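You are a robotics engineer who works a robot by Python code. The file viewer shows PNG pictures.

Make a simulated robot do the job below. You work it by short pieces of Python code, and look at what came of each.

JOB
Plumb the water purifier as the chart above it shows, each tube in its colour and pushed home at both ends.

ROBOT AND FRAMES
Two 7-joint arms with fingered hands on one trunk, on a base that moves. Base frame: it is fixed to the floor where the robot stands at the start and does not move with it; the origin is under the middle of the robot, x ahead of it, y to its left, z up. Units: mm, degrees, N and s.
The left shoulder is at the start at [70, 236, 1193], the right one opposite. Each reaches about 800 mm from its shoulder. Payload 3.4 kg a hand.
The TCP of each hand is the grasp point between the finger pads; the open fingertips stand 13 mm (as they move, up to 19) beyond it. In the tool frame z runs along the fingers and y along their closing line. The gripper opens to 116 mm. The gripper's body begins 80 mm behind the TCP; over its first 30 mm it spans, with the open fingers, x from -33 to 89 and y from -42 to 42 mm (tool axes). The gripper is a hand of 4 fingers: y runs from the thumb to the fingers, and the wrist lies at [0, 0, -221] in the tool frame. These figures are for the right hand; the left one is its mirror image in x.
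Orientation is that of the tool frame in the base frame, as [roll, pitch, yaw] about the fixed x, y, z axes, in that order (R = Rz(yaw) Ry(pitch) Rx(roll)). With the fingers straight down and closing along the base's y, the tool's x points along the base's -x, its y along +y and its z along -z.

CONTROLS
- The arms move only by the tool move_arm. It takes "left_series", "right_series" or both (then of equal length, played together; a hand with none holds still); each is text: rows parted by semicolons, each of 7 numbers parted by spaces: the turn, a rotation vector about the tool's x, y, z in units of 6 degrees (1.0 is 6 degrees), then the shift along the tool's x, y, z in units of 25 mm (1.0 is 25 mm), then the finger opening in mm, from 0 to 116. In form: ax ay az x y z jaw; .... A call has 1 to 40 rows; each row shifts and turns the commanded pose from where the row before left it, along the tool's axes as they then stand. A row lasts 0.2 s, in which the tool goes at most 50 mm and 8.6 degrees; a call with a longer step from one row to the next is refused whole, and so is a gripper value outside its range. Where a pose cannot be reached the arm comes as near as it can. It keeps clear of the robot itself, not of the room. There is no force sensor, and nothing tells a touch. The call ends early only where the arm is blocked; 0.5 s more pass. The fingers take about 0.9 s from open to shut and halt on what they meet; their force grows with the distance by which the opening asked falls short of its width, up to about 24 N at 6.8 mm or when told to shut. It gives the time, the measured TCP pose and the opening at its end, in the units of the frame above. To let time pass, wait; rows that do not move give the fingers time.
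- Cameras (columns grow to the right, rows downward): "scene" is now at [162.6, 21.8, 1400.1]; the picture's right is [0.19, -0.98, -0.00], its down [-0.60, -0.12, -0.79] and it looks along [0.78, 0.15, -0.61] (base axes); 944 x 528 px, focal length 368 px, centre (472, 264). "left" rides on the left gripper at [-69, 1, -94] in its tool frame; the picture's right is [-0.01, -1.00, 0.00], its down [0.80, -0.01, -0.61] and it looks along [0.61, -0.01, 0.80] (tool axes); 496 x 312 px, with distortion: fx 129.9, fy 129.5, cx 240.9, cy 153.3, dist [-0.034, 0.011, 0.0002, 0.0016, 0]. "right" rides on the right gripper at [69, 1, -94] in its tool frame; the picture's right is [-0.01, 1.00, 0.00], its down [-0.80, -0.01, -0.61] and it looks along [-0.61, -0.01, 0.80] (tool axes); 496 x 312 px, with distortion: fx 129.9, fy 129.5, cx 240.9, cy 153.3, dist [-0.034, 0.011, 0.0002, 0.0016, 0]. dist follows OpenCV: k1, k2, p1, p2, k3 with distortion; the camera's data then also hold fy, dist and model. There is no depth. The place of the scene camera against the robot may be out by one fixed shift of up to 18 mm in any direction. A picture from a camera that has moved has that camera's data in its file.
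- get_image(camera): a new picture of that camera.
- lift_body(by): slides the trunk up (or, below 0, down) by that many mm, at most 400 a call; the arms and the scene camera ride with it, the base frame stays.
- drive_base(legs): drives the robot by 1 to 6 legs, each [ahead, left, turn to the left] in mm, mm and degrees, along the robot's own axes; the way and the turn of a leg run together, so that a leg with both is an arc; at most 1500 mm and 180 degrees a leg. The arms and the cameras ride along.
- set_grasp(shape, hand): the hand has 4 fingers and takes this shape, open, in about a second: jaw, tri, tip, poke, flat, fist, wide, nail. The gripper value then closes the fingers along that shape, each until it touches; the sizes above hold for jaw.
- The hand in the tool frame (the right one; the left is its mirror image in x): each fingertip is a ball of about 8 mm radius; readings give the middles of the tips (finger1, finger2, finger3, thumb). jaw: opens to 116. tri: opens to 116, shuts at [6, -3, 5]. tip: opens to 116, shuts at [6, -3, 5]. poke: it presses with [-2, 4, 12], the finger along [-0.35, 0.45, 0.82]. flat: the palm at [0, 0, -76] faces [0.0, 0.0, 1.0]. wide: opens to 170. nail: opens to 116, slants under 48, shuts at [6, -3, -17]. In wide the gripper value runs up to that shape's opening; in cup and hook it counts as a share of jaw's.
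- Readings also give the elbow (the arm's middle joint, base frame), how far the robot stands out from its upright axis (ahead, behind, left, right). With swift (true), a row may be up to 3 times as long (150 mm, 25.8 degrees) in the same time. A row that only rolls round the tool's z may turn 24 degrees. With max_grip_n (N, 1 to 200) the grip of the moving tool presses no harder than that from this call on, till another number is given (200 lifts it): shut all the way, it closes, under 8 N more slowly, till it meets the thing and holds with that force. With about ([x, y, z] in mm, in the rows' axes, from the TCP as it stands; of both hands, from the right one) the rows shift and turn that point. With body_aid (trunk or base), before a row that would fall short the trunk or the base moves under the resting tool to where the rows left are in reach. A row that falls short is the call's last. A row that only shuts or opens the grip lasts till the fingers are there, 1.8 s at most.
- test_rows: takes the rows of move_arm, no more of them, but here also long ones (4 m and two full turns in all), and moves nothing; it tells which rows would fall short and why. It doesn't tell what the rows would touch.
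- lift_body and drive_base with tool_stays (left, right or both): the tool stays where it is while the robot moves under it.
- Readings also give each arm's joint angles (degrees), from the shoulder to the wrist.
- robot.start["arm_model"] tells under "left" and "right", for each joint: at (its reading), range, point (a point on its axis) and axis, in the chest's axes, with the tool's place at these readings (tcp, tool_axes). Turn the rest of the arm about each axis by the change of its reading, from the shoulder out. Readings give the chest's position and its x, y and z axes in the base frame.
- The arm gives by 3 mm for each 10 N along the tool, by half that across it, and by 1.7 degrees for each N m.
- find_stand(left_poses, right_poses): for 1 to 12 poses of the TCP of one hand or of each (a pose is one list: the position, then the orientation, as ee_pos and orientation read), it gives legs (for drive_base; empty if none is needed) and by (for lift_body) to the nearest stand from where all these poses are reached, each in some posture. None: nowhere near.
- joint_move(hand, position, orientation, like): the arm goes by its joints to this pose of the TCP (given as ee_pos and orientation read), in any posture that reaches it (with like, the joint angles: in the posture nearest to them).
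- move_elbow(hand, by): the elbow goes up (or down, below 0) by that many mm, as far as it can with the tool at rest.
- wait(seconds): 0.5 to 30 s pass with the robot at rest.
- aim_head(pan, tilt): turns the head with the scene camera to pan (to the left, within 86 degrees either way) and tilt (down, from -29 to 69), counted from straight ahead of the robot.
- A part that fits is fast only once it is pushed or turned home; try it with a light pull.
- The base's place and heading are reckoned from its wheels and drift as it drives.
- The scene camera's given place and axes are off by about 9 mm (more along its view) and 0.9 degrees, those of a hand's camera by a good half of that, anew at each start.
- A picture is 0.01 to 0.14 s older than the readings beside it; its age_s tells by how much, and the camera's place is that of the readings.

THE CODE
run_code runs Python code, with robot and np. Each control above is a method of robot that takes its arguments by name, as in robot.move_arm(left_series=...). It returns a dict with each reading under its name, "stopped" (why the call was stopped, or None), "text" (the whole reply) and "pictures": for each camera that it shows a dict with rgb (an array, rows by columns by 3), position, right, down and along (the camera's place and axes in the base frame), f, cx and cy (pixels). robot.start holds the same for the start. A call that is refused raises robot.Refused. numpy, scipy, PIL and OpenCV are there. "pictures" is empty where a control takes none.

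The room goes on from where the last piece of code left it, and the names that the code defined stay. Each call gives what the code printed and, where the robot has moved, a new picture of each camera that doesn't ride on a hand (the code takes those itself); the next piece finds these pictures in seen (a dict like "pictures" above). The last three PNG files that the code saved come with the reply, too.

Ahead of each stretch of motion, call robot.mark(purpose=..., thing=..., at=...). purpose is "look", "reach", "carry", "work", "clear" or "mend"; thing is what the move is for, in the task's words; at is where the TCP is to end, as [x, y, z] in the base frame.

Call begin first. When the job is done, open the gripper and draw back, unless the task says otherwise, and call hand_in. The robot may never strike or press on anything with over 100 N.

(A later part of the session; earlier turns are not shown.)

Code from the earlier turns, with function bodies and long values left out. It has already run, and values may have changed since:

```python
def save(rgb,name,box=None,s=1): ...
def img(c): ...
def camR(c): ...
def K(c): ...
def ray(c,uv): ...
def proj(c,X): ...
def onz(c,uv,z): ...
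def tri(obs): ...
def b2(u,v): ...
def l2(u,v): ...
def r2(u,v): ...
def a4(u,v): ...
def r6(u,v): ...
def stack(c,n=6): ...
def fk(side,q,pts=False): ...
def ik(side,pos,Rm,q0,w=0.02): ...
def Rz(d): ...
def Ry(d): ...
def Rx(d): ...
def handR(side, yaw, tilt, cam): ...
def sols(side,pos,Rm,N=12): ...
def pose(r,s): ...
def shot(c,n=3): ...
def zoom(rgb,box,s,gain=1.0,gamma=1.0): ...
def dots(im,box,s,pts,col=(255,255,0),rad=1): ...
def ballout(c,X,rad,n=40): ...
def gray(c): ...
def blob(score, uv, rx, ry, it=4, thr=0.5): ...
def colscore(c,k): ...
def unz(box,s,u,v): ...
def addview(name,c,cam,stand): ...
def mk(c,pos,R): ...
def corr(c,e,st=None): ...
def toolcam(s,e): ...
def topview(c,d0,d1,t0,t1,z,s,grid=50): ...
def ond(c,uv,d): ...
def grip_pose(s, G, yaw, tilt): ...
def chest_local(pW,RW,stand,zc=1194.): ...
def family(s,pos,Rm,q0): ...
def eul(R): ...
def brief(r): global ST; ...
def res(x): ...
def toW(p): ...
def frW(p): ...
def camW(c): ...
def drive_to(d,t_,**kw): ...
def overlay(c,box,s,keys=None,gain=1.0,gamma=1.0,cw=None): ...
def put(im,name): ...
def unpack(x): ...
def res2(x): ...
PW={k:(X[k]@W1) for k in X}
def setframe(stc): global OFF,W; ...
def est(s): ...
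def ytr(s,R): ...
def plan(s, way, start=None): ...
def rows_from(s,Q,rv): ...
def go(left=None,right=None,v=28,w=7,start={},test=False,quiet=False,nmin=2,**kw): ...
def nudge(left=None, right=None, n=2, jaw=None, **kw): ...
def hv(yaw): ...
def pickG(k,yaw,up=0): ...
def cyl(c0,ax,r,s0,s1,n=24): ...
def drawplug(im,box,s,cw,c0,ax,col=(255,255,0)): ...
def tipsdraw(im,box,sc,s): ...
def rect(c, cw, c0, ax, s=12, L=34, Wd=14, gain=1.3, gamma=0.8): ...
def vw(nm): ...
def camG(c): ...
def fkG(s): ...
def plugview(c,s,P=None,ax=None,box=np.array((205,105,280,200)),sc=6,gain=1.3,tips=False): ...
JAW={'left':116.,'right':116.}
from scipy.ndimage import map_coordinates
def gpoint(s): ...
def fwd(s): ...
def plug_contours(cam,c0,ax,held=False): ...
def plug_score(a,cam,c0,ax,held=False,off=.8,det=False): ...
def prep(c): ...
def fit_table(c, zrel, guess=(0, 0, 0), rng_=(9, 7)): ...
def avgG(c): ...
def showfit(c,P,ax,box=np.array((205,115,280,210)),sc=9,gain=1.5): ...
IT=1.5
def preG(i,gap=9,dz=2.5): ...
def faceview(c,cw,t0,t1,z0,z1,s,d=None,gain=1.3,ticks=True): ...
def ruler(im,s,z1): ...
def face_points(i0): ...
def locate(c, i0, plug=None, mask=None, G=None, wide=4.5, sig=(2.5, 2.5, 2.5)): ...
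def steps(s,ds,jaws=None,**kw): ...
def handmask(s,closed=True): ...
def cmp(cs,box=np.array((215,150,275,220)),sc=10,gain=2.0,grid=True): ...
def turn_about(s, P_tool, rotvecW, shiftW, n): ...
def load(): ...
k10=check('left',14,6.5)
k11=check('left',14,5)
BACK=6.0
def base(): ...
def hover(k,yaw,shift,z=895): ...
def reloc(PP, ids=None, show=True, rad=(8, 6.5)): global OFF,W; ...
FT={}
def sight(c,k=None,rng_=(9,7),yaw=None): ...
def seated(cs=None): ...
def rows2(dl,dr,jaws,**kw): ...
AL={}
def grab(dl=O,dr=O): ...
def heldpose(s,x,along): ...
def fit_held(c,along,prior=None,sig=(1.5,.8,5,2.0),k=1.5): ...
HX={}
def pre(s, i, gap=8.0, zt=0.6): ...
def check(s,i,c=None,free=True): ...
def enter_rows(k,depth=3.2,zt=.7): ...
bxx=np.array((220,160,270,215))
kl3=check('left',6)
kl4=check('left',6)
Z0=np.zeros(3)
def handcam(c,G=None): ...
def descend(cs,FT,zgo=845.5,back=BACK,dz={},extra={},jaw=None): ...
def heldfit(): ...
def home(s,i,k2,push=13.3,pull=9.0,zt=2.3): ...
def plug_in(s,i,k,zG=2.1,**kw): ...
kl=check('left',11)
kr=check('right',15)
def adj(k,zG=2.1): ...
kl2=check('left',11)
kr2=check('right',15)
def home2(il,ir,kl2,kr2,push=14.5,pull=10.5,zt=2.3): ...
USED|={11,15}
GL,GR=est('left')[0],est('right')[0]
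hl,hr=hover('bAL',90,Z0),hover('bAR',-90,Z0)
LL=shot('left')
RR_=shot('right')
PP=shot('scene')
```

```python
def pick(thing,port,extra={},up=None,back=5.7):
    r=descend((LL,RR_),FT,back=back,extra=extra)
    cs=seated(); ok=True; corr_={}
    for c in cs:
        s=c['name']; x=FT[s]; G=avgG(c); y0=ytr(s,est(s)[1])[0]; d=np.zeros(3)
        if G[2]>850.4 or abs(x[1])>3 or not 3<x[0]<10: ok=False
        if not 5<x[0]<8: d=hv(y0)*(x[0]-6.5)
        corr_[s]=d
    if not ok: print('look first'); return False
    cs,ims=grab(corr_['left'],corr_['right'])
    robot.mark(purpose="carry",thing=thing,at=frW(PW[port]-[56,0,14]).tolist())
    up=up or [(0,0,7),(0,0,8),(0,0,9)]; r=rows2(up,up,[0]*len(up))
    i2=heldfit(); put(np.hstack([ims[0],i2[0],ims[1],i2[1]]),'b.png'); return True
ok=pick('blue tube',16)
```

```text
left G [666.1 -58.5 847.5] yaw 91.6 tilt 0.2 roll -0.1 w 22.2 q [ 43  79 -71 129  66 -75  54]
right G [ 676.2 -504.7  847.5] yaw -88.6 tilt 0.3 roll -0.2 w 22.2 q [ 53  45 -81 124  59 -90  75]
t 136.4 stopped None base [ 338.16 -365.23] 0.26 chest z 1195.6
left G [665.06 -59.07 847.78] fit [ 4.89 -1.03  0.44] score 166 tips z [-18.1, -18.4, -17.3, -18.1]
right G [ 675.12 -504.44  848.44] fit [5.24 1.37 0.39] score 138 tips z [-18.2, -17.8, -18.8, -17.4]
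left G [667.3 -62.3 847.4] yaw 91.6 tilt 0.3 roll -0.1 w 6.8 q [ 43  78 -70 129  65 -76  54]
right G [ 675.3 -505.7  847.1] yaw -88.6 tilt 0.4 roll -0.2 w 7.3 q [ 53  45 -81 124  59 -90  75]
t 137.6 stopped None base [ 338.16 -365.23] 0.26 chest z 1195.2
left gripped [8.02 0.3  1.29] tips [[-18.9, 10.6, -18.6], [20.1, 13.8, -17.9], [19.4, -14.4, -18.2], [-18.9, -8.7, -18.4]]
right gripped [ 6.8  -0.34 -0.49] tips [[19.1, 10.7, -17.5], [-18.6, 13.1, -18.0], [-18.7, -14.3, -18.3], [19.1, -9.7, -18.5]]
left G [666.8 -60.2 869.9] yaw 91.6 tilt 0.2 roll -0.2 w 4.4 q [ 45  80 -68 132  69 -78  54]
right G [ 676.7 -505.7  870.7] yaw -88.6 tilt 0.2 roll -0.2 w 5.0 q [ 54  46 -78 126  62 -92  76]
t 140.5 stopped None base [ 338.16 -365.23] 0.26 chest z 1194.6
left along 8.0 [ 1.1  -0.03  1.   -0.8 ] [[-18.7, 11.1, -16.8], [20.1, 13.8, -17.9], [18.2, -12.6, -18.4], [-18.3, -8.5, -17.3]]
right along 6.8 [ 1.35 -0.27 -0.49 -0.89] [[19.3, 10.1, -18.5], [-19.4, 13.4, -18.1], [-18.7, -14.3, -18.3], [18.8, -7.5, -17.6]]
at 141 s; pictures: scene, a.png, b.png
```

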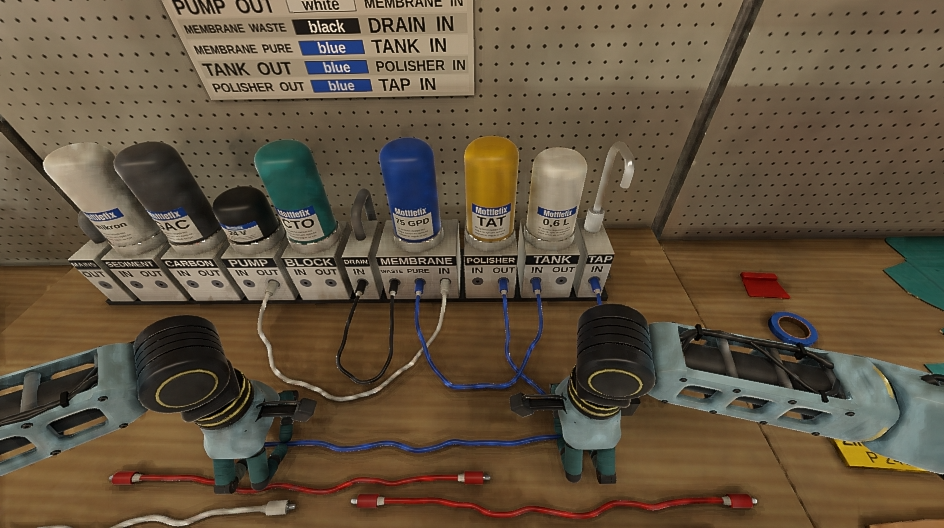

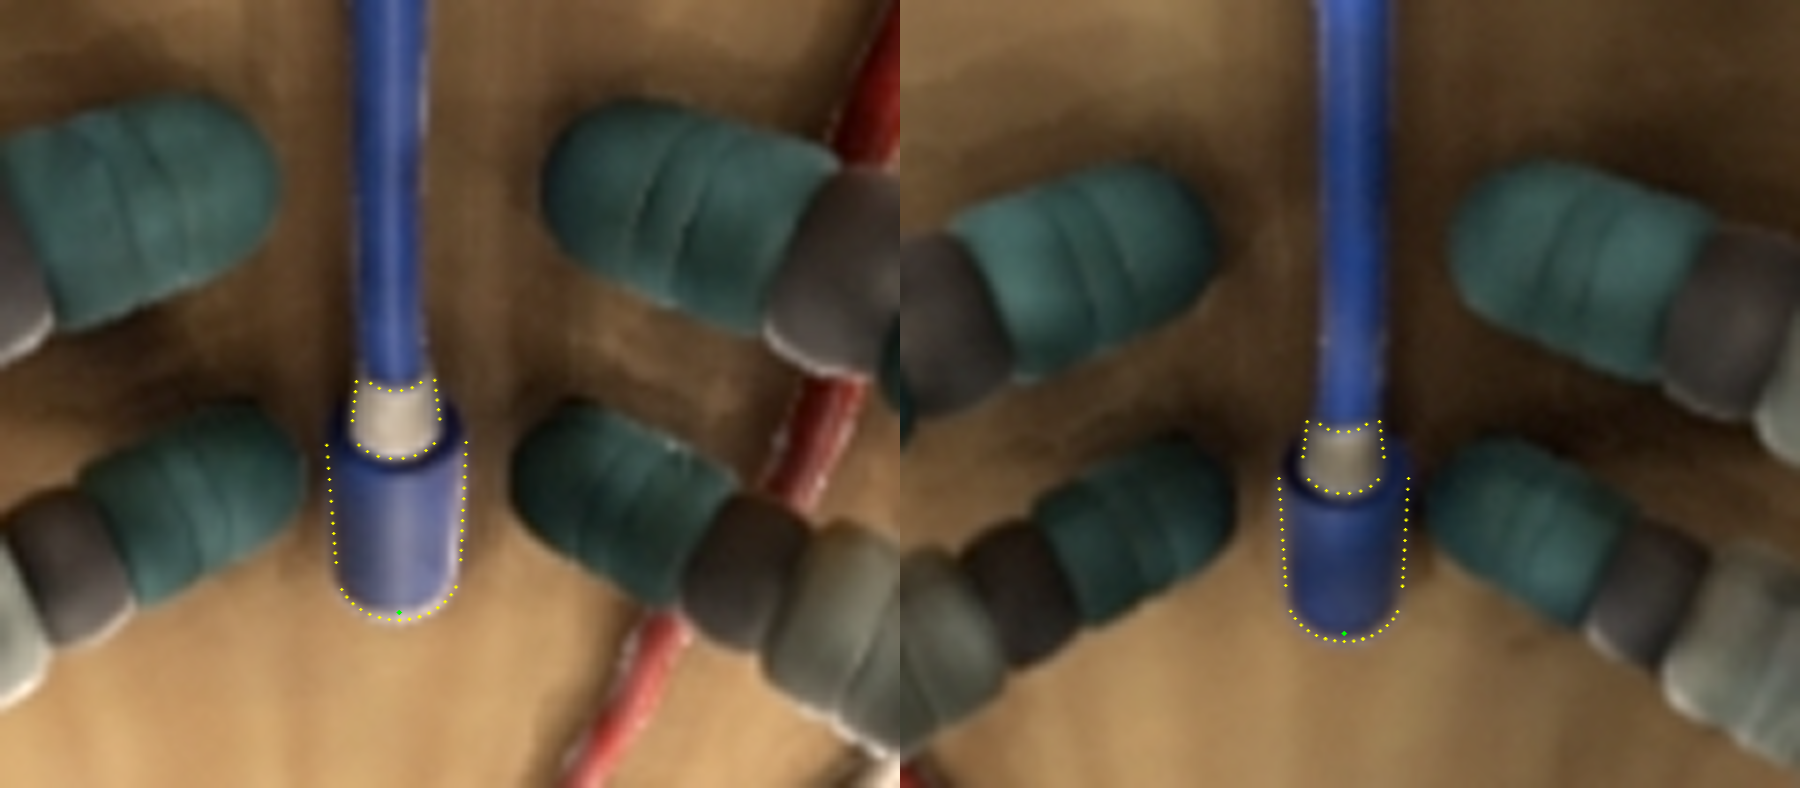

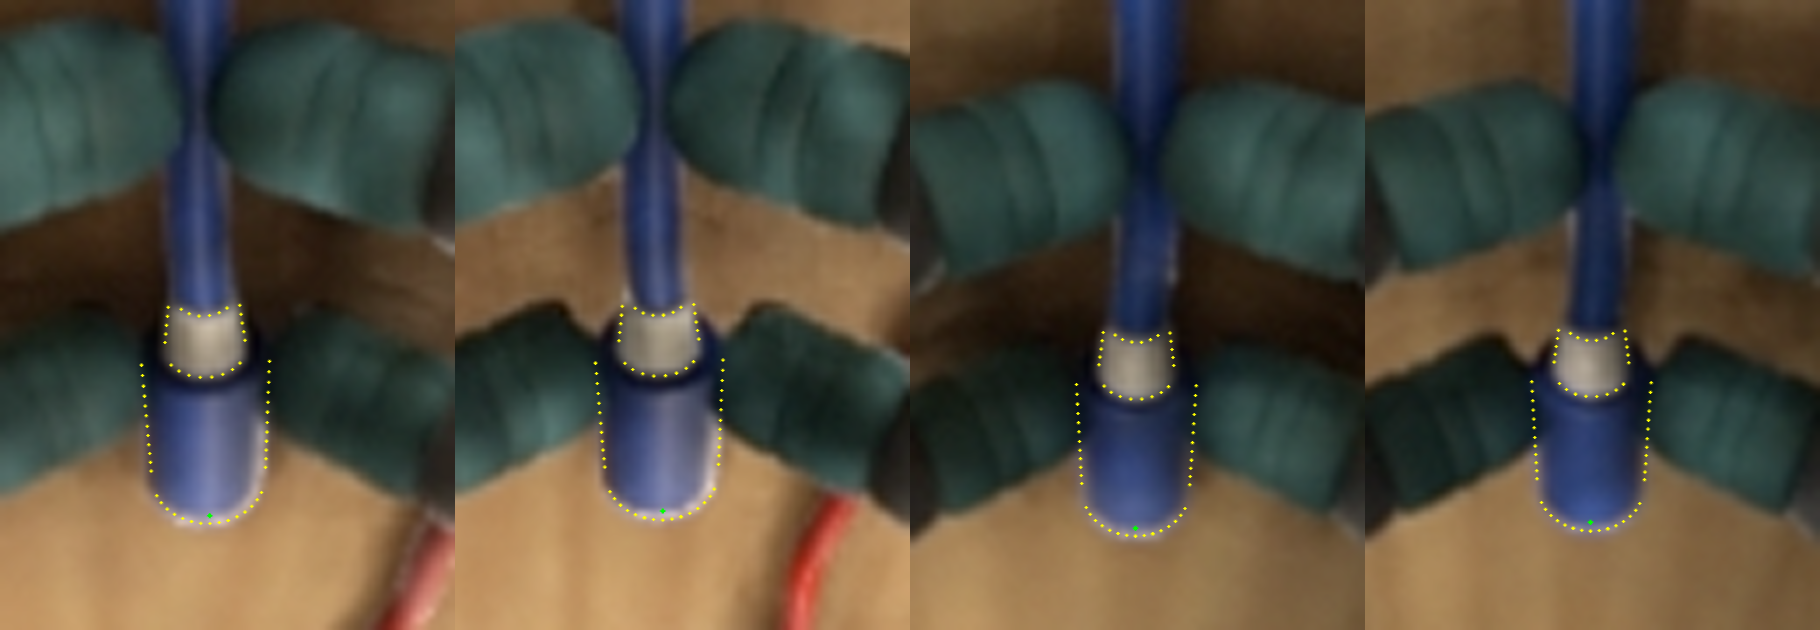

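```python
gr,yr=pre('right',16,zt=1.0)
r=go(left=[((700,-110,945),70,0,0),((790,-250,980),32,1,0),((848,-305,958),8,IT,0),((866,-315,945),3,IT,0)],
     right=[((705,-505,945),-70,0,0),((790,-507,980),-32,1,0),(gr+[-22,0,35],yr-4,IT,0),(gr,yr,IT,0)],v=28,w=7)
kr=check('right',16); print(load())
put(np.hstack([kr['im'],zoom(kr['c']['rgb'],(150,120,330,240),6,1.6,.75)]),'a.png')
```

```text
left G [ 866.5 -315.5  945.9] yaw 3.1 tilt 1.6 roll 0.2 w 3.8 q [ 73  19 -76  83  72 -95 -26]
right G [ 890.6 -506.8  899.8] yaw 0.3 tilt 1.9 roll 0.2 w 4.9 q [ 71  31 -78  82  72 -88 -41]
t 145.3 stopped None base [ 338.16 -365.23] 0.26 chest z 1195.9
right held(drop,side,yaw,pitch) [ 1.59 -0.12  0.22 -0.84] G-port [-40.48   0.     1.55] tip-port [-12.13   0.13   0.47] loc [-0.23 -0.07  0.13] {'b': (15, 0.21), 'r13': (24, 0.0), 'r16': (25, -0.11), 't': (33, -0.2)}
pitch -0.0033
at 145 s; pictures: scene, a.png
```

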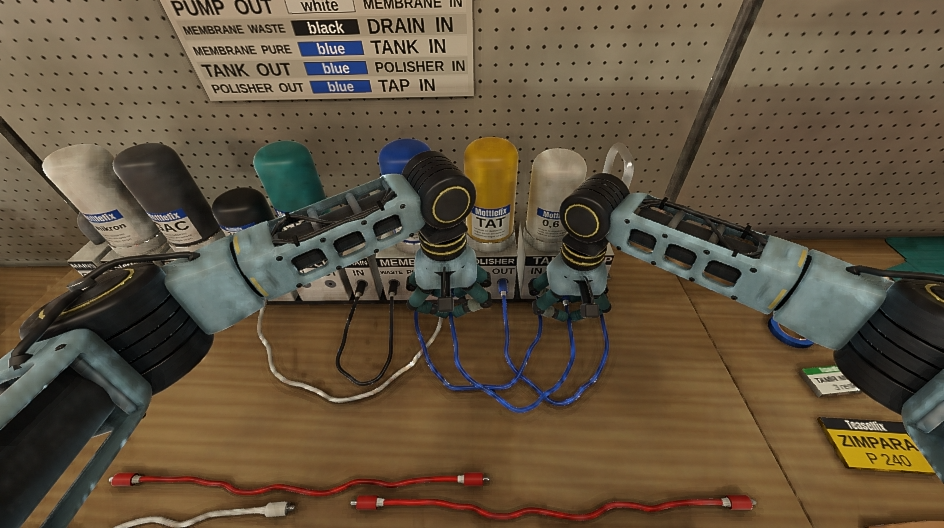

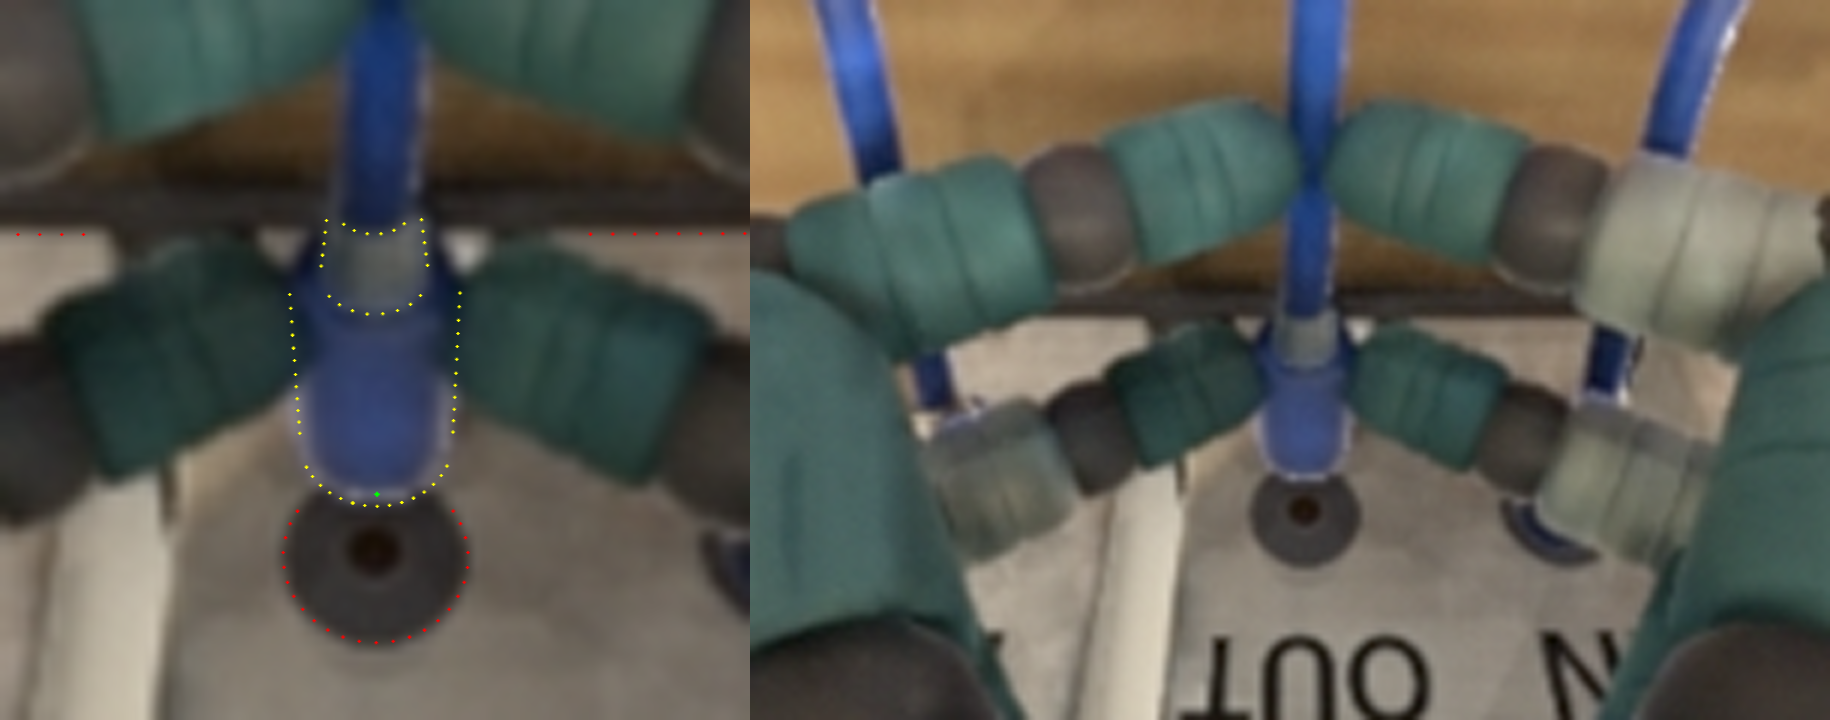

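```python
robot.mark(purpose="work",thing="blue tube into TANK OUT",at=frW(PW[16]-[37,0,14]).tolist())
ks=plug_in('right',16,kr)
```

```text
left G [ 866.  -315.4  946.2] yaw 3.2 tilt 1.7 roll 0.3 w 3.8 q [ 73  19 -76  83  72 -95 -26]
right G [ 905.6 -505.9  900.8] yaw 0.5 tilt 1.9 roll 0.0 w 4.6 q [ 71  29 -78  77  72 -87 -44]
t 146.6 stopped None base [ 338.03 -365.29] 0.26 chest z 1196.5
right held(drop,side,yaw,pitch) [ 1.91 -0.02  0.55 -1.14] G-port [-25.3   -0.97   2.9 ] tip-port [ 3.03 -0.57  0.99] loc [-0.81 -0.85  0.18] {'b': (5, 0.55), 'r13': (36, 0.09), 'r16': (14, -0.12), 't': (37, -0.2)}
pitch -0.0022
left G [ 865.5 -315.4  946.7] yaw 3.2 tilt 1.7 roll 0.2 w 3.7 q [ 73  19 -76  82  72 -95 -27]
right G [ 917.5 -506.8  901.8] yaw 0.4 tilt 2.1 roll 0.2 w 4.2 q [ 72  26 -78  72  72 -87 -46]
t 148.2 stopped None base [ 338.03 -365.29] 0.26 chest z 1197.0
right held(drop,side,yaw,pitch) [ 2.15 -0.37 -0.38 -1.05] G-port [-14.18  -1.     2.67] tip-port [14.19 -1.33  1.03] loc [-1.14 -1.7  -0.03] {'b': (4, 0.3), 'r13': (36, -0.04), 'r16': (1, 0.99), 't': (40, -0.06)}
pitch -0.0003
hand past flush by 4.6
left G [ 866.5 -315.3  945.9] yaw 3.2 tilt 1.6 roll 0.3 w 3.7 q [ 73  19 -76  83  72 -95 -26]
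right G [ 914.5 -505.4  901. ] yaw 0.4 tilt 2.0 roll 0.3 w 3.7 q [ 72  28 -78  75  72 -87 -45]
t 149.3 stopped None base [ 338.38 -365.2 ] 0.26 chest z 1196.9
right held(drop,side,yaw,pitch) [ 1.46 -0.36 -1.66 -0.52] G-port [-16.4   -1.02   2.93] tip-port [11.94 -1.98  2.18] loc [ 0.2  -1.97 -0.05] {'b': (2, 0.39), 'r13': (36, -0.01), 'r16': (1, 1.34), 't': (39, -0.01)}
pitch -0.0041
at 149 s; pictures: scene, a.png
```

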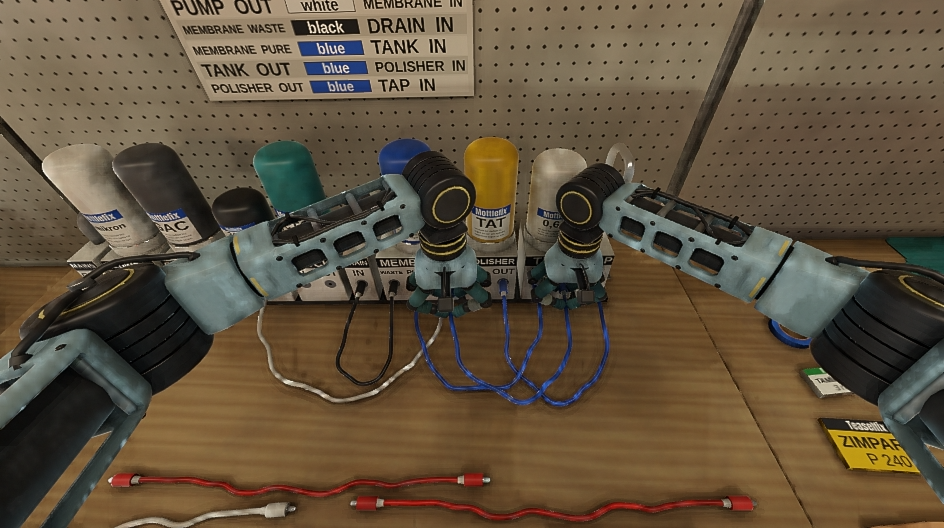

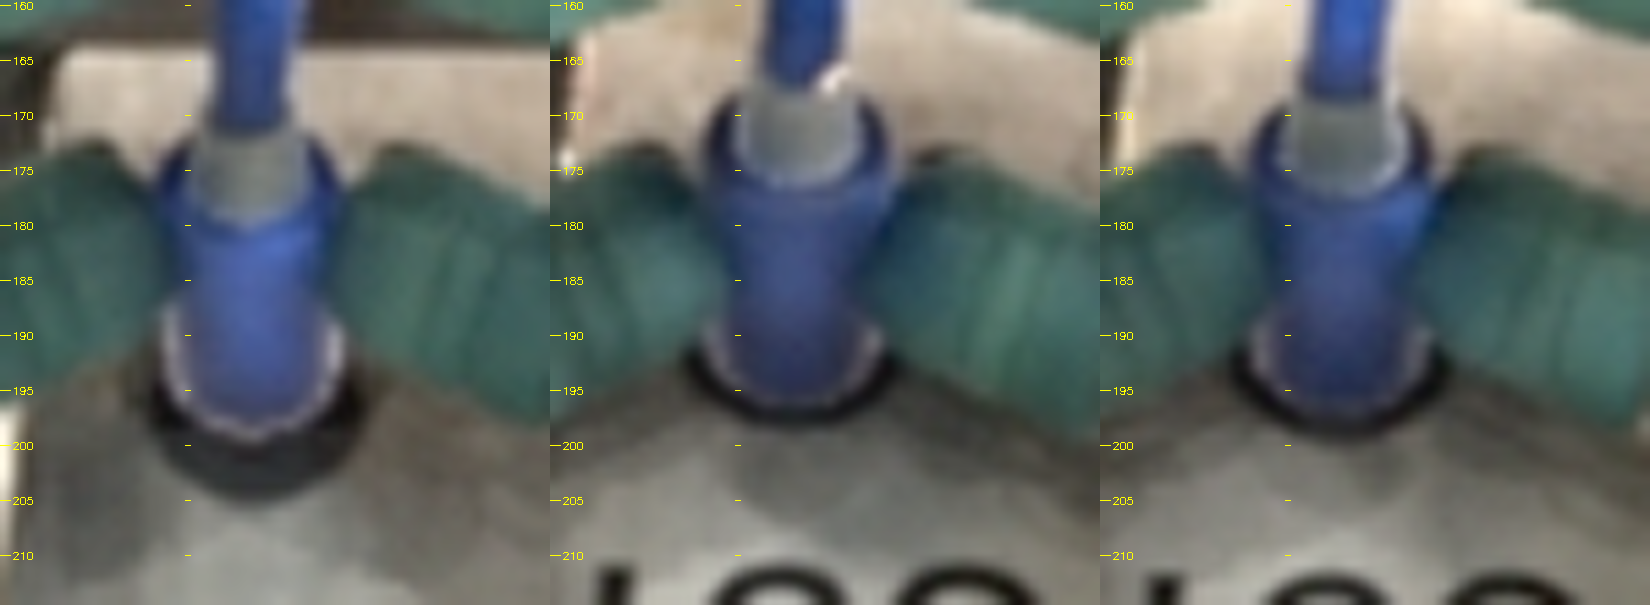

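```python
USED.add(16)
robot.mark(purpose="clear",thing="blue tube",at=frW([890,-508,930]).tolist())
r=steps('right',[(2,0,.5)],[17.5])
GL,GR=est('left')[0],est('right')[0]
robot.mark(purpose="carry",thing="blue tube into POLISHER IN",at=frW(PW[13]-[56,0,14]).tolist())
NS=np.array([290,-125,0]); hr=hover('rCR',-90,NS-base()); gl,yl=pre('left',13,zt=1.0)
r=go(right=[(GR+[-3,0,28],0,IT,22),((860,-530,958),-10,0,22),((770,-570,950),-50,0,22),((700,-585,925),-80,0,21),(hr,-90,0,21)],
     left=[(GL,3,IT,0),(GL+[0,-8,0],3,IT,0),((872,-350,938),0,IT,0),(gl+[-8,0,12],yl,IT,0),(gl,yl,IT,0)],v=34,w=7.5)
kl=check('left',13); print(load())
put(np.hstack([kl['im'],zoom(kl['c']['rgb'],(150,120,330,240),6,1.6,.75)]),'a.png')
```

```text
left G [ 866.  -317.2  944.4] yaw 3.2 tilt 1.7 roll 0.2 w 3.7 q [ 73  19 -76  83  72 -95 -26]
right G [ 913.9 -506.7  901.2] yaw 0.3 tilt 2.0 roll 0.1 w 17.3 q [ 72  28 -78  75  72 -87 -45]
t 150.1 stopped None base [ 337.93 -365.26] 0.26 chest z 1196.6
left G [ 893.  -358.9  902.7] yaw -1.1 tilt 1.4 roll -0.3 w 3.7 q [ 72   7 -79  64  69 -90 -36]
right G [ 681.1 -588.7  896.7] yaw -89.8 tilt -0.1 roll -0.3 w 21.0 q [ 53  64 -72 132  69 -89  65]
t 154.6 stopped None base [ 338.16 -365.23] 0.26 chest z 1197.5
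left held(drop,side,yaw,pitch) [ 1.76 -0.01  0.79 -1.29] G-port [-40.6  -0.6   4. ] tip-port [-11.04  -0.76   2.35] loc [-1.32  0.13  0.18] {'b': (20, 0.19), 'r13': (22, -0.15), 't': (38, -0.05)}
pitch -0.0028
at 155 s; pictures: scene, a.png
```

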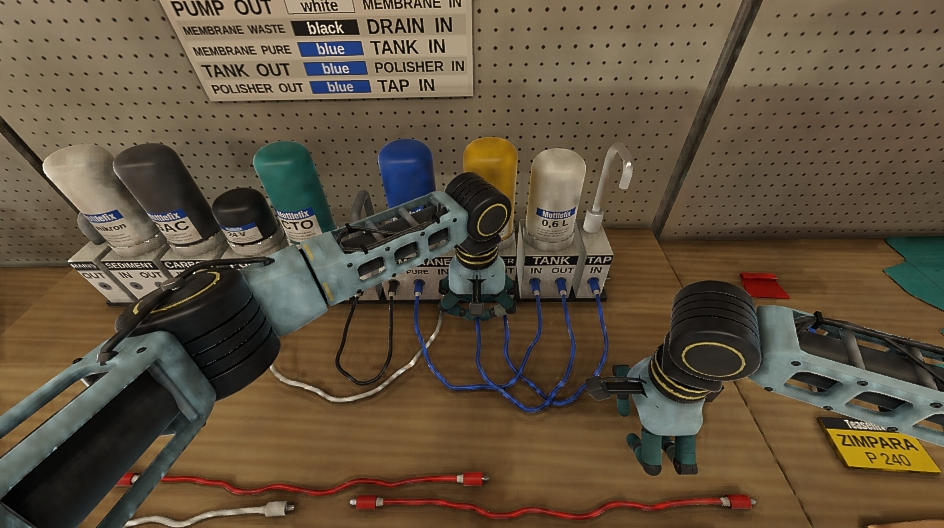

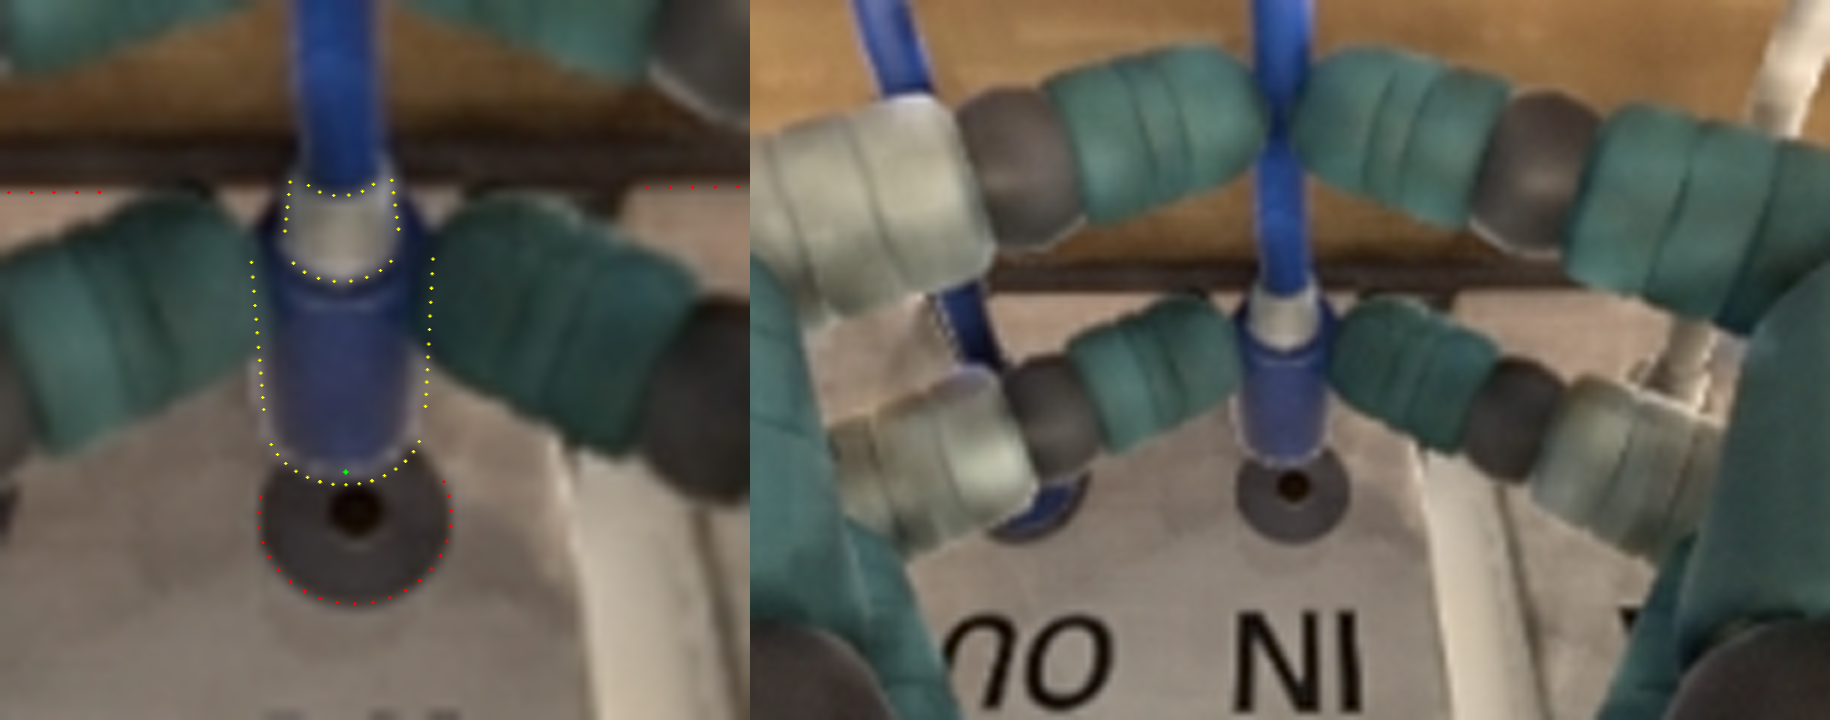

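```python
robot.mark(purpose="work",thing="blue tube into POLISHER IN",at=frW(PW[13]-[37,0,14]).tolist())
kl['e'][0]+=.5
ks=plug_in('left',13,kl,zG=2.4,push=12.8)
```

```text
left G [ 903.7 -357.7  902.4] yaw -1.1 tilt 1.4 roll -0.3 w 3.7 q [ 72   5 -78  59  69 -89 -39]
right G [ 681.8 -587.8  897. ] yaw -89.8 tilt -0.1 roll -0.3 w 21.0 q [ 53  64 -72 132  69 -89  65]
t 155.7 stopped None base [ 338.06 -365.2 ] 0.26 chest z 1197.3
left held(drop,side,yaw,pitch) [ 1.64 -0.11  0.41 -0.17] G-port [-29.27   0.81   2.72] tip-port [0.28 0.36 1.78] loc [-1.   -0.1  -0.11] {'b': (15, 0.29), 'r13': (17, -0.21), 't': (45, -0.1)}
pitch -0.0018
not lined up
at 156 s; pictures: scene, a.png
```

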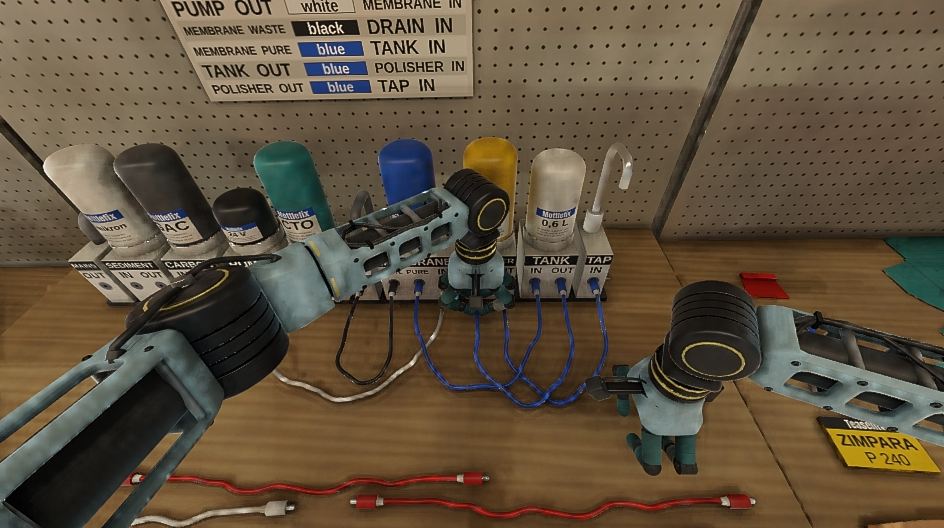

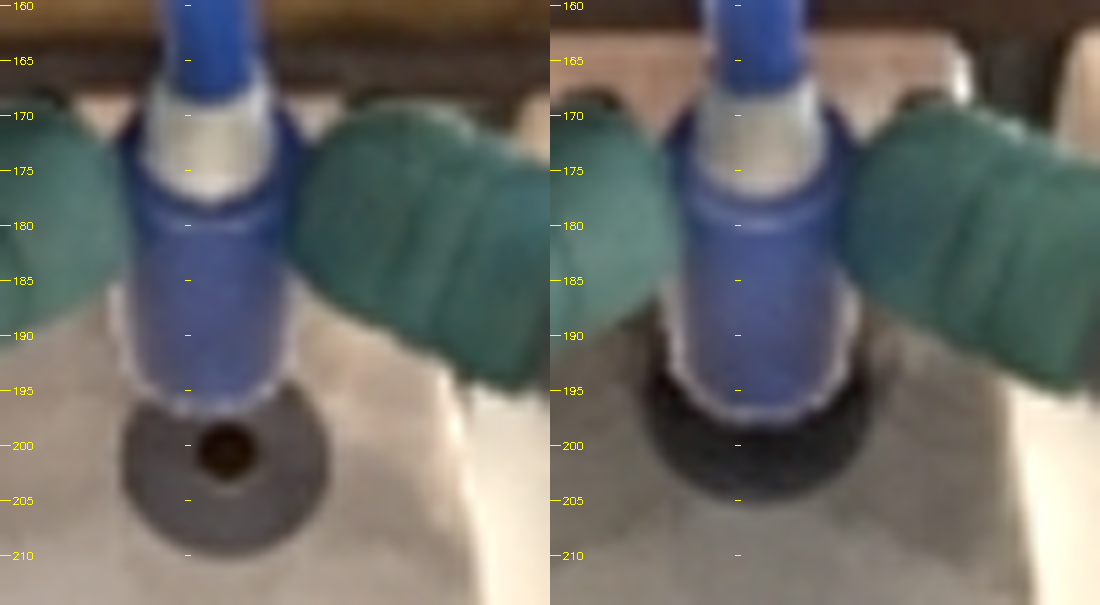

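```python
ks=home('left',13,ks[0],push=13.3,zt=2.6)
```

```text
left G [ 914.8 -357.9  900.8] yaw -1.1 tilt 1.6 roll -0.4 w 3.4 q [ 73   2 -78  52  69 -88 -42]
right G [ 681.6 -587.4  896.9] yaw -89.8 tilt -0.1 roll -0.2 w 21.0 q [ 53  64 -72 131  69 -89  65]
t 157.2 stopped None base [ 338.03 -365.29] 0.26 chest z 1196.1
left held(drop,side,yaw,pitch) [ 1.33  0.23  0.94 -0.6 ] G-port [-15.4    0.49   1.98] tip-port [14.15  0.68  1.17] loc [ 0.13 -0.    0.34] {'t': (46, 0.01)}
pitch 0.0001
hand past flush by 4.6
left G [ 912.2 -357.4  901.4] yaw -1.0 tilt 1.5 roll -0.2 w 3.3 q [ 73   4 -78  56  68 -88 -40]
right G [ 683.7 -589.1  894.8] yaw -89.7 tilt -0.2 roll -0.4 w 21.0 q [ 53  64 -72 132  69 -89  65]
t 158.2 stopped None base [ 338.44 -365.33] 0.26 chest z 1197.3
left held(drop,side,yaw,pitch) [ 2.08  0.02  0.71 -1.43] G-port [-19.02   1.54   2.08] tip-port [10.55  1.31  0.03] loc [0.13 0.42 0.29] {'b': (5, 0.02), 'r13': (1, -0.01), 't': (48, -0.0)}
pitch -0.0040
at 158 s; pictures: scene, a.png
```

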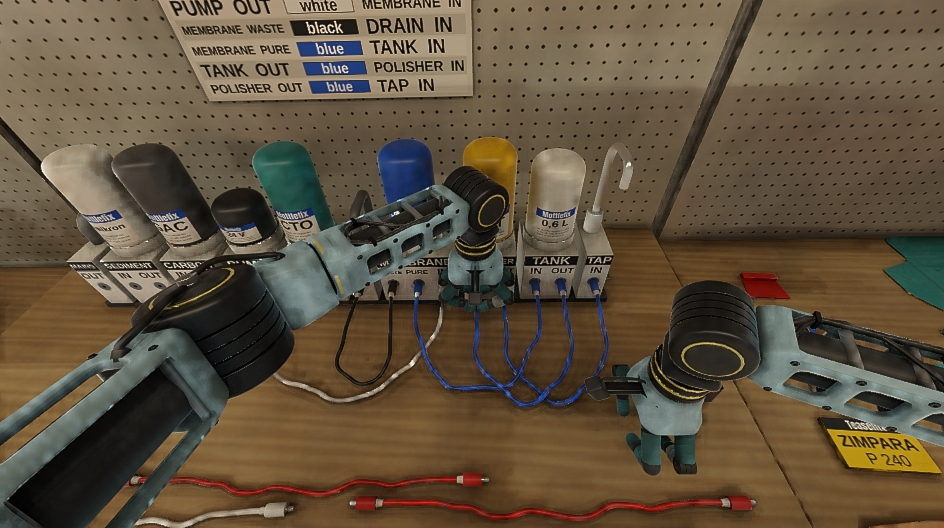

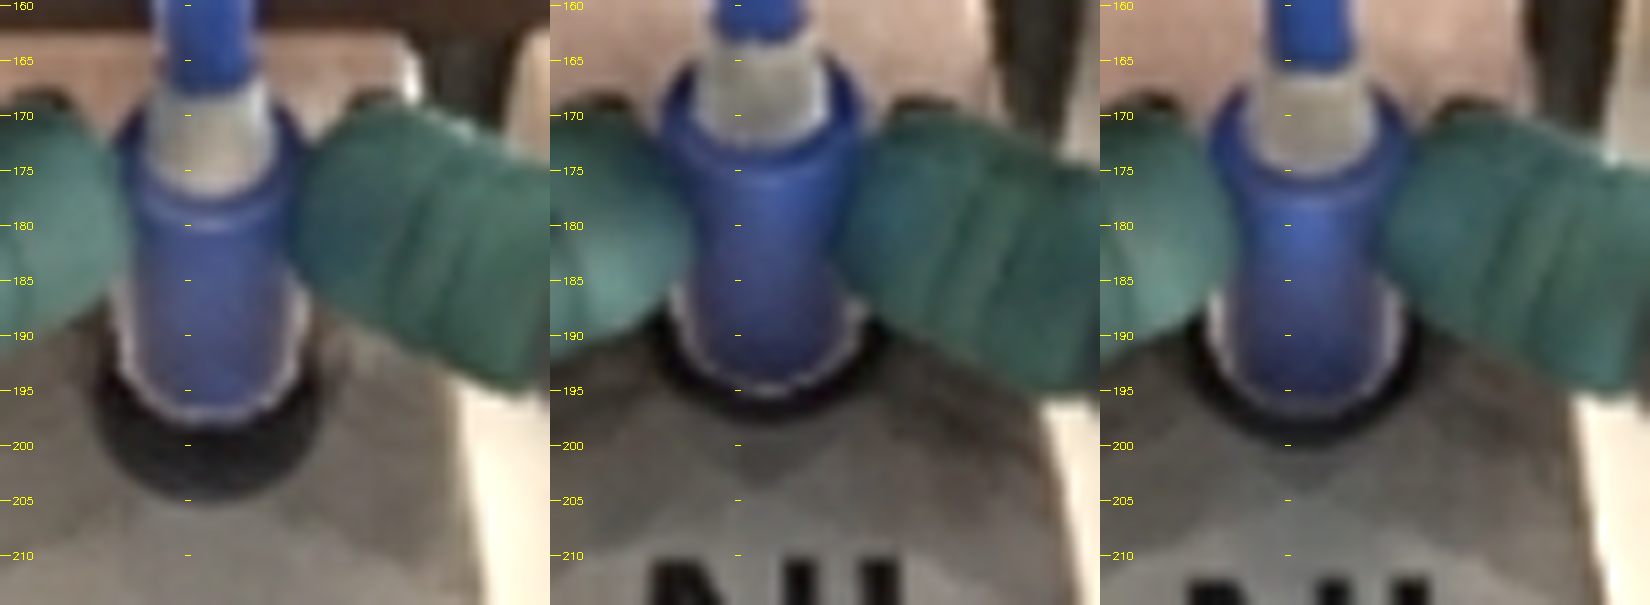

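```python
def ringfit(c,u0,v0):
    # outer edge of the dark ring and inner edge (plug rim), measured radially on the upper arc
    g=c['rgb'].astype(float); Y=g.mean(2); out=[]
    for a in np.radians([-50,-35,-20,0,20,35,50]):
        rr=np.arange(4,15,.05); y=map_coordinates(Y,[v0+rr*np.cos(a)*.85,u0+rr*np.sin(a)],order=3)
        j=np.argmin(np.where((rr>6.5)&(rr<12),y,999)); lo=y[j]
        hi_o=y[min(j+45,len(y)-1)]; hi_i=y[max(j-50,0):j].max()
        ro=rr[j+np.argmax(y[j:]>(lo+hi_o)/2)]; ri=rr[j-np.argmax(y[:j][::-1]>(lo+hi_i)/2)]
        out.append((ro-ri))
    return np.array(out)
cnow=shot('left',8)
for nm,c,u,v in (('14 push',k10['c'],239.3,189),('14 pull',k11['c'],238.5,190),('6 push',kl3['c'],238.5,188),('6 pull',kl4['c'],238.5,189.5),('13 push',ks[1]['c'],239.3,189),('13 pull',ks[2]['c'],238.3,191),('13 now',cnow,238.3,191)):
    x=ringfit(c,u,v); print(nm,x,x.mean().round(2))
put(cmp([k10['c'],k11['c'],ks[1]['c'],cnow],box=np.array((224,180,254,206)),sc=15,gain=4),'a.png')
```

```text
14 push [3.05 2.6  2.45 2.65 2.6  2.6  2.85] 2.69
14 pull [2.9  2.75 2.9  2.9  2.65 2.5  2.45] 2.72
6 push [2.9  2.65 2.65 2.95 2.5  2.55 2.35] 2.65
6 pull [2.75 2.5  2.5  2.9  2.5  2.55 2.4 ] 2.59
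13 push [2.95 2.75 3.15 2.8  2.95 2.75 2.8 ] 2.88
13 pull [2.8  3.   3.   3.1  2.6  2.95 2.45] 2.84
13 now [2.8  3.05 3.1  3.   2.7  2.75 2.45] 2.84
at 158 s; pictures: a.png
```

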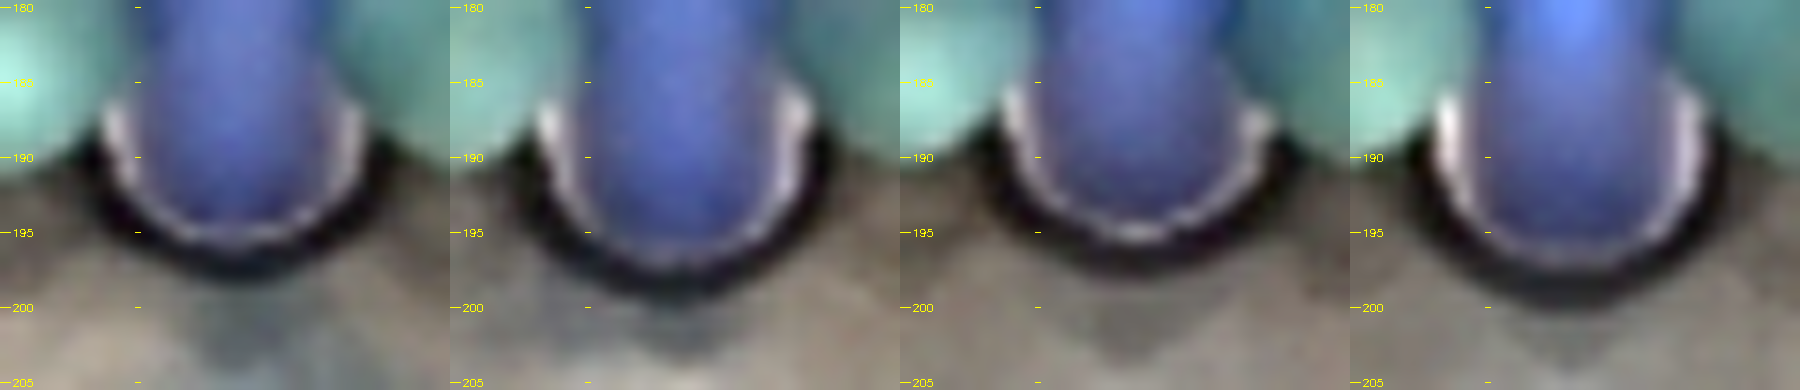

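```python
import inspect
print(USED, base(), est('left'), est('right'), NS, Z0, IT, bxx)
print({k:np.round(v,1) for k,v in PW.items()})
LL=shot('left'); PP=shot('scene')
put(LL['rgb'],'a.png'); put(PP['rgb'],'b.png')
```

```text
{6, 9, 10, 11, 12, 14, 15, 16, 17} [ 338.44 -365.33    0.  ] (array([ 912.21, -357.36,  901.39]), array([[ 1.  , -0.02,  0.03],
       [-0.02, -1.  ,  0.  ],
       [ 0.03, -0.  , -1.  ]])) (array([ 683.75, -589.15,  894.83]), array([[-0.  ,  1.  , -0.01],
       [ 1.  ,  0.  ,  0.  ],
       [ 0.  , -0.01, -1.  ]])) [ 290 -125    0] [0. 0. 0.] 1.5 [220 160 270 215]
{0: array([930.2, 310.6, 899.3]), 1: array([930.2, 253.6, 899.3]), 2: array([930.2, 208.5, 899.3]), 3: array([930.2, 151.5, 899.3]), 4: array([930.2, 106.4, 899.3]), 5: array([930.2,  49.4, 899.3]), 6: array([930.2,   4.4, 899.3]), 7: array([930.2, -52.6, 899.3]), 8: array([930.2, -97.7, 899.3]), 9: array([ 930.2, -154.7,  899.3]), 10: array([ 930.2, -211.7,  899.3]), 11: array([ 930.2, -256.8,  899.3]), 12: array([ 930.2, -301.9,  899.3]), 13: array([ 930.2, -358.9,  899.3]), 14: array([ 930.2, -403.9,  899.3]), 15: array([ 930.2, -460.9,  899.3]), 16: array([ 930.2, -506. ,  899.3]), 17: array([ 930.2, -563. ,  899.3]), 'wAL': array([567.2, 428. , 849.3]), 'wAR': array([ 598.7, -108.4,  849.3]), 'wBL': array([709.9, 195.7, 849.3]), 'wBR': array([ 701.7, -341.7,  849.3]), 'rAL': array([ 559.1, -162.7,  849.3]), 'rAR': array([ 561.2, -621.4,  849.3]), 'rBL': array([ 606.2, -219.6,  849.3]), 'rBR': array([ 606.2, -678.3,  849.3]), 'rCL': array([632. , 106.9, 849.3]), 'rCR': array([ 632.2, -352.2,  849.3]), 'bAL': array([665.2, -54.2, 849.3]), 'bAR': array([ 676.3, -512.3,  849.3]), 'bBL': array([754.1,  83.4, 849.3]), 'bBR': array([ 754. , -375.5,  849.3]), 'bCL': array([ 805.1, -103.3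,  849.3]), 'bCR': array([ 793.9, -561.6,  849.3]), 'kL': array([ 728.4, -213.5,  849.3]), 'kR': array([ 728.9, -591.3,  849.3])}
at 158 s; pictures: a.png, b.png
```

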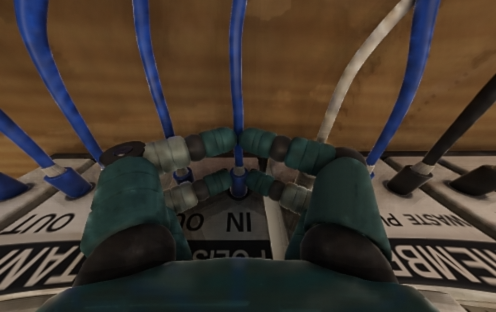

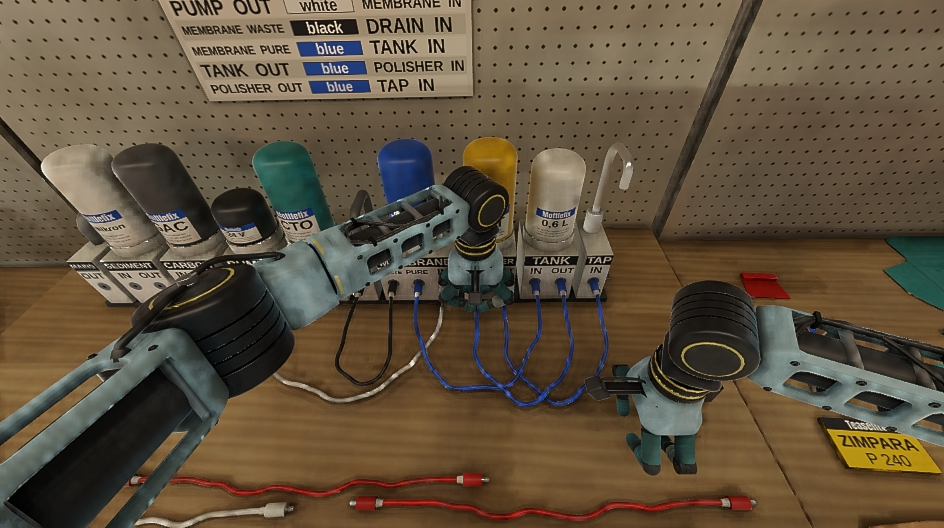

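```python
print(BACK,JAW,AL,HX)
LL=shot('left'); put(cmp([LL],box=np.array((160,140,320,220)),sc=6,gain=2.2,grid=False),'a.png')
```

```text
6.0 {'left': 0, 'right': 21} {'left': np.float64(8.015675190437847), 'right': np.float64(6.799746413523023)} {'left': array([ 1.1 , -0.03,  1.  , -0.8 ]), 'right': array([ 1.35, -0.27, -0.49, -0.89])}
at 158 s; pictures: a.png
```

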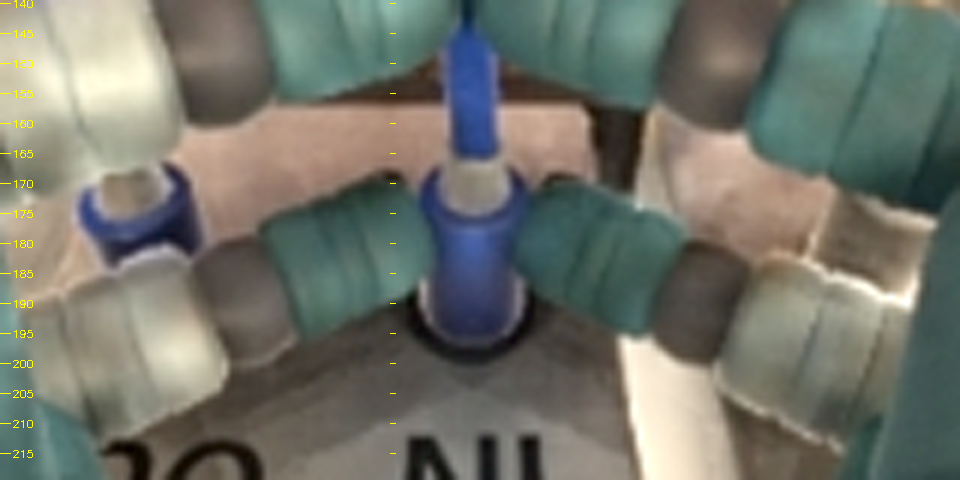

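```python
USED.add(13)
G=est('left')[0]
robot.mark(purpose="clear",thing="blue tube",at=frW(np.array([865,G[1],955])).tolist())
steps('left',[(2,0,.5)],[17.5])
G=est('left')[0]; shift=np.array(NS,float)-base(); shift[2]=0
H=hover('rCL',90,shift); print(H)
robot.mark(purpose="reach",thing="red tube",at=frW(hover('rCL',90,np.zeros(3))).tolist())
r=go(left=[(G+[-2,0,28],0,IT,22),((865,G[1]+5,955),12,0,22),((765,-235,945),62,0,22),(H,90,0,21)],v=34,w=7.5)
if r['stopped'] is None:
    r=drive_to(NS[0],NS[1]); brief(r)
    PP=shot('scene'); reloc(PP)
    LL=shot('left'); RR_=shot('right'); put(np.hstack([sight(LL,'rCL'),sight(RR_,'rCR')]),'b.png')
```

```text
left G [ 910.7 -358.2  900.2] yaw -1.0 tilt 1.3 roll -0.3 w 16.7 q [ 73   4 -78  56  68 -88 -41]
right G [ 681.4 -587.2  896.1] yaw -89.8 tilt -0.1 roll -0.4 w 21.0 q [ 53  64 -72 132  69 -89  65]
t 159.0 stopped None base [ 337.93 -365.26] 0.26 chest z 1196.4
[ 679.97 -139.37  895.  ]
left G [ 679.2 -139.6  894.3] yaw 90.1 tilt -0.3 roll -0.0 w 21.4 q [ 48  64 -66 132  68 -91  64]
right G [ 681.4 -587.9  895.3] yaw -89.8 tilt -0.1 roll -0.4 w 21.0 q [ 56  64 -74 132  70 -88  66]
t 162.7 stopped None base [ 338.16 -365.23] 0.26 chest z 1194.5
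left G [634.9  98.8 895.7] yaw 90.3 tilt -0.3 roll -0.1 w 21.4 q [ 48  64 -66 132  68 -91  64]
right G [ 636.5 -350.3  895.8] yaw -89.7 tilt 0.0 roll -0.4 w 21.0 q [ 56  64 -74 132  70 -88  66]
t 165.0 stopped None base [ 293.95 -128.61] 0.46 chest z 1194.2
reloc [-2.44  2.68 -0.14] 8 rms 0.03 base [ 291.51 -125.93]
left G [631.55 100.76 895.76] expected [ 6.13 -0.5 ] fit [ 5.36 -0.87 -0.04] score 177
right G [ 633.77 -347.24  897.05] expected [ 4.91 -1.58] fit [ 2.94 -1.73 -1.19] score 139
at 165 s; pictures: scene, b.png
```

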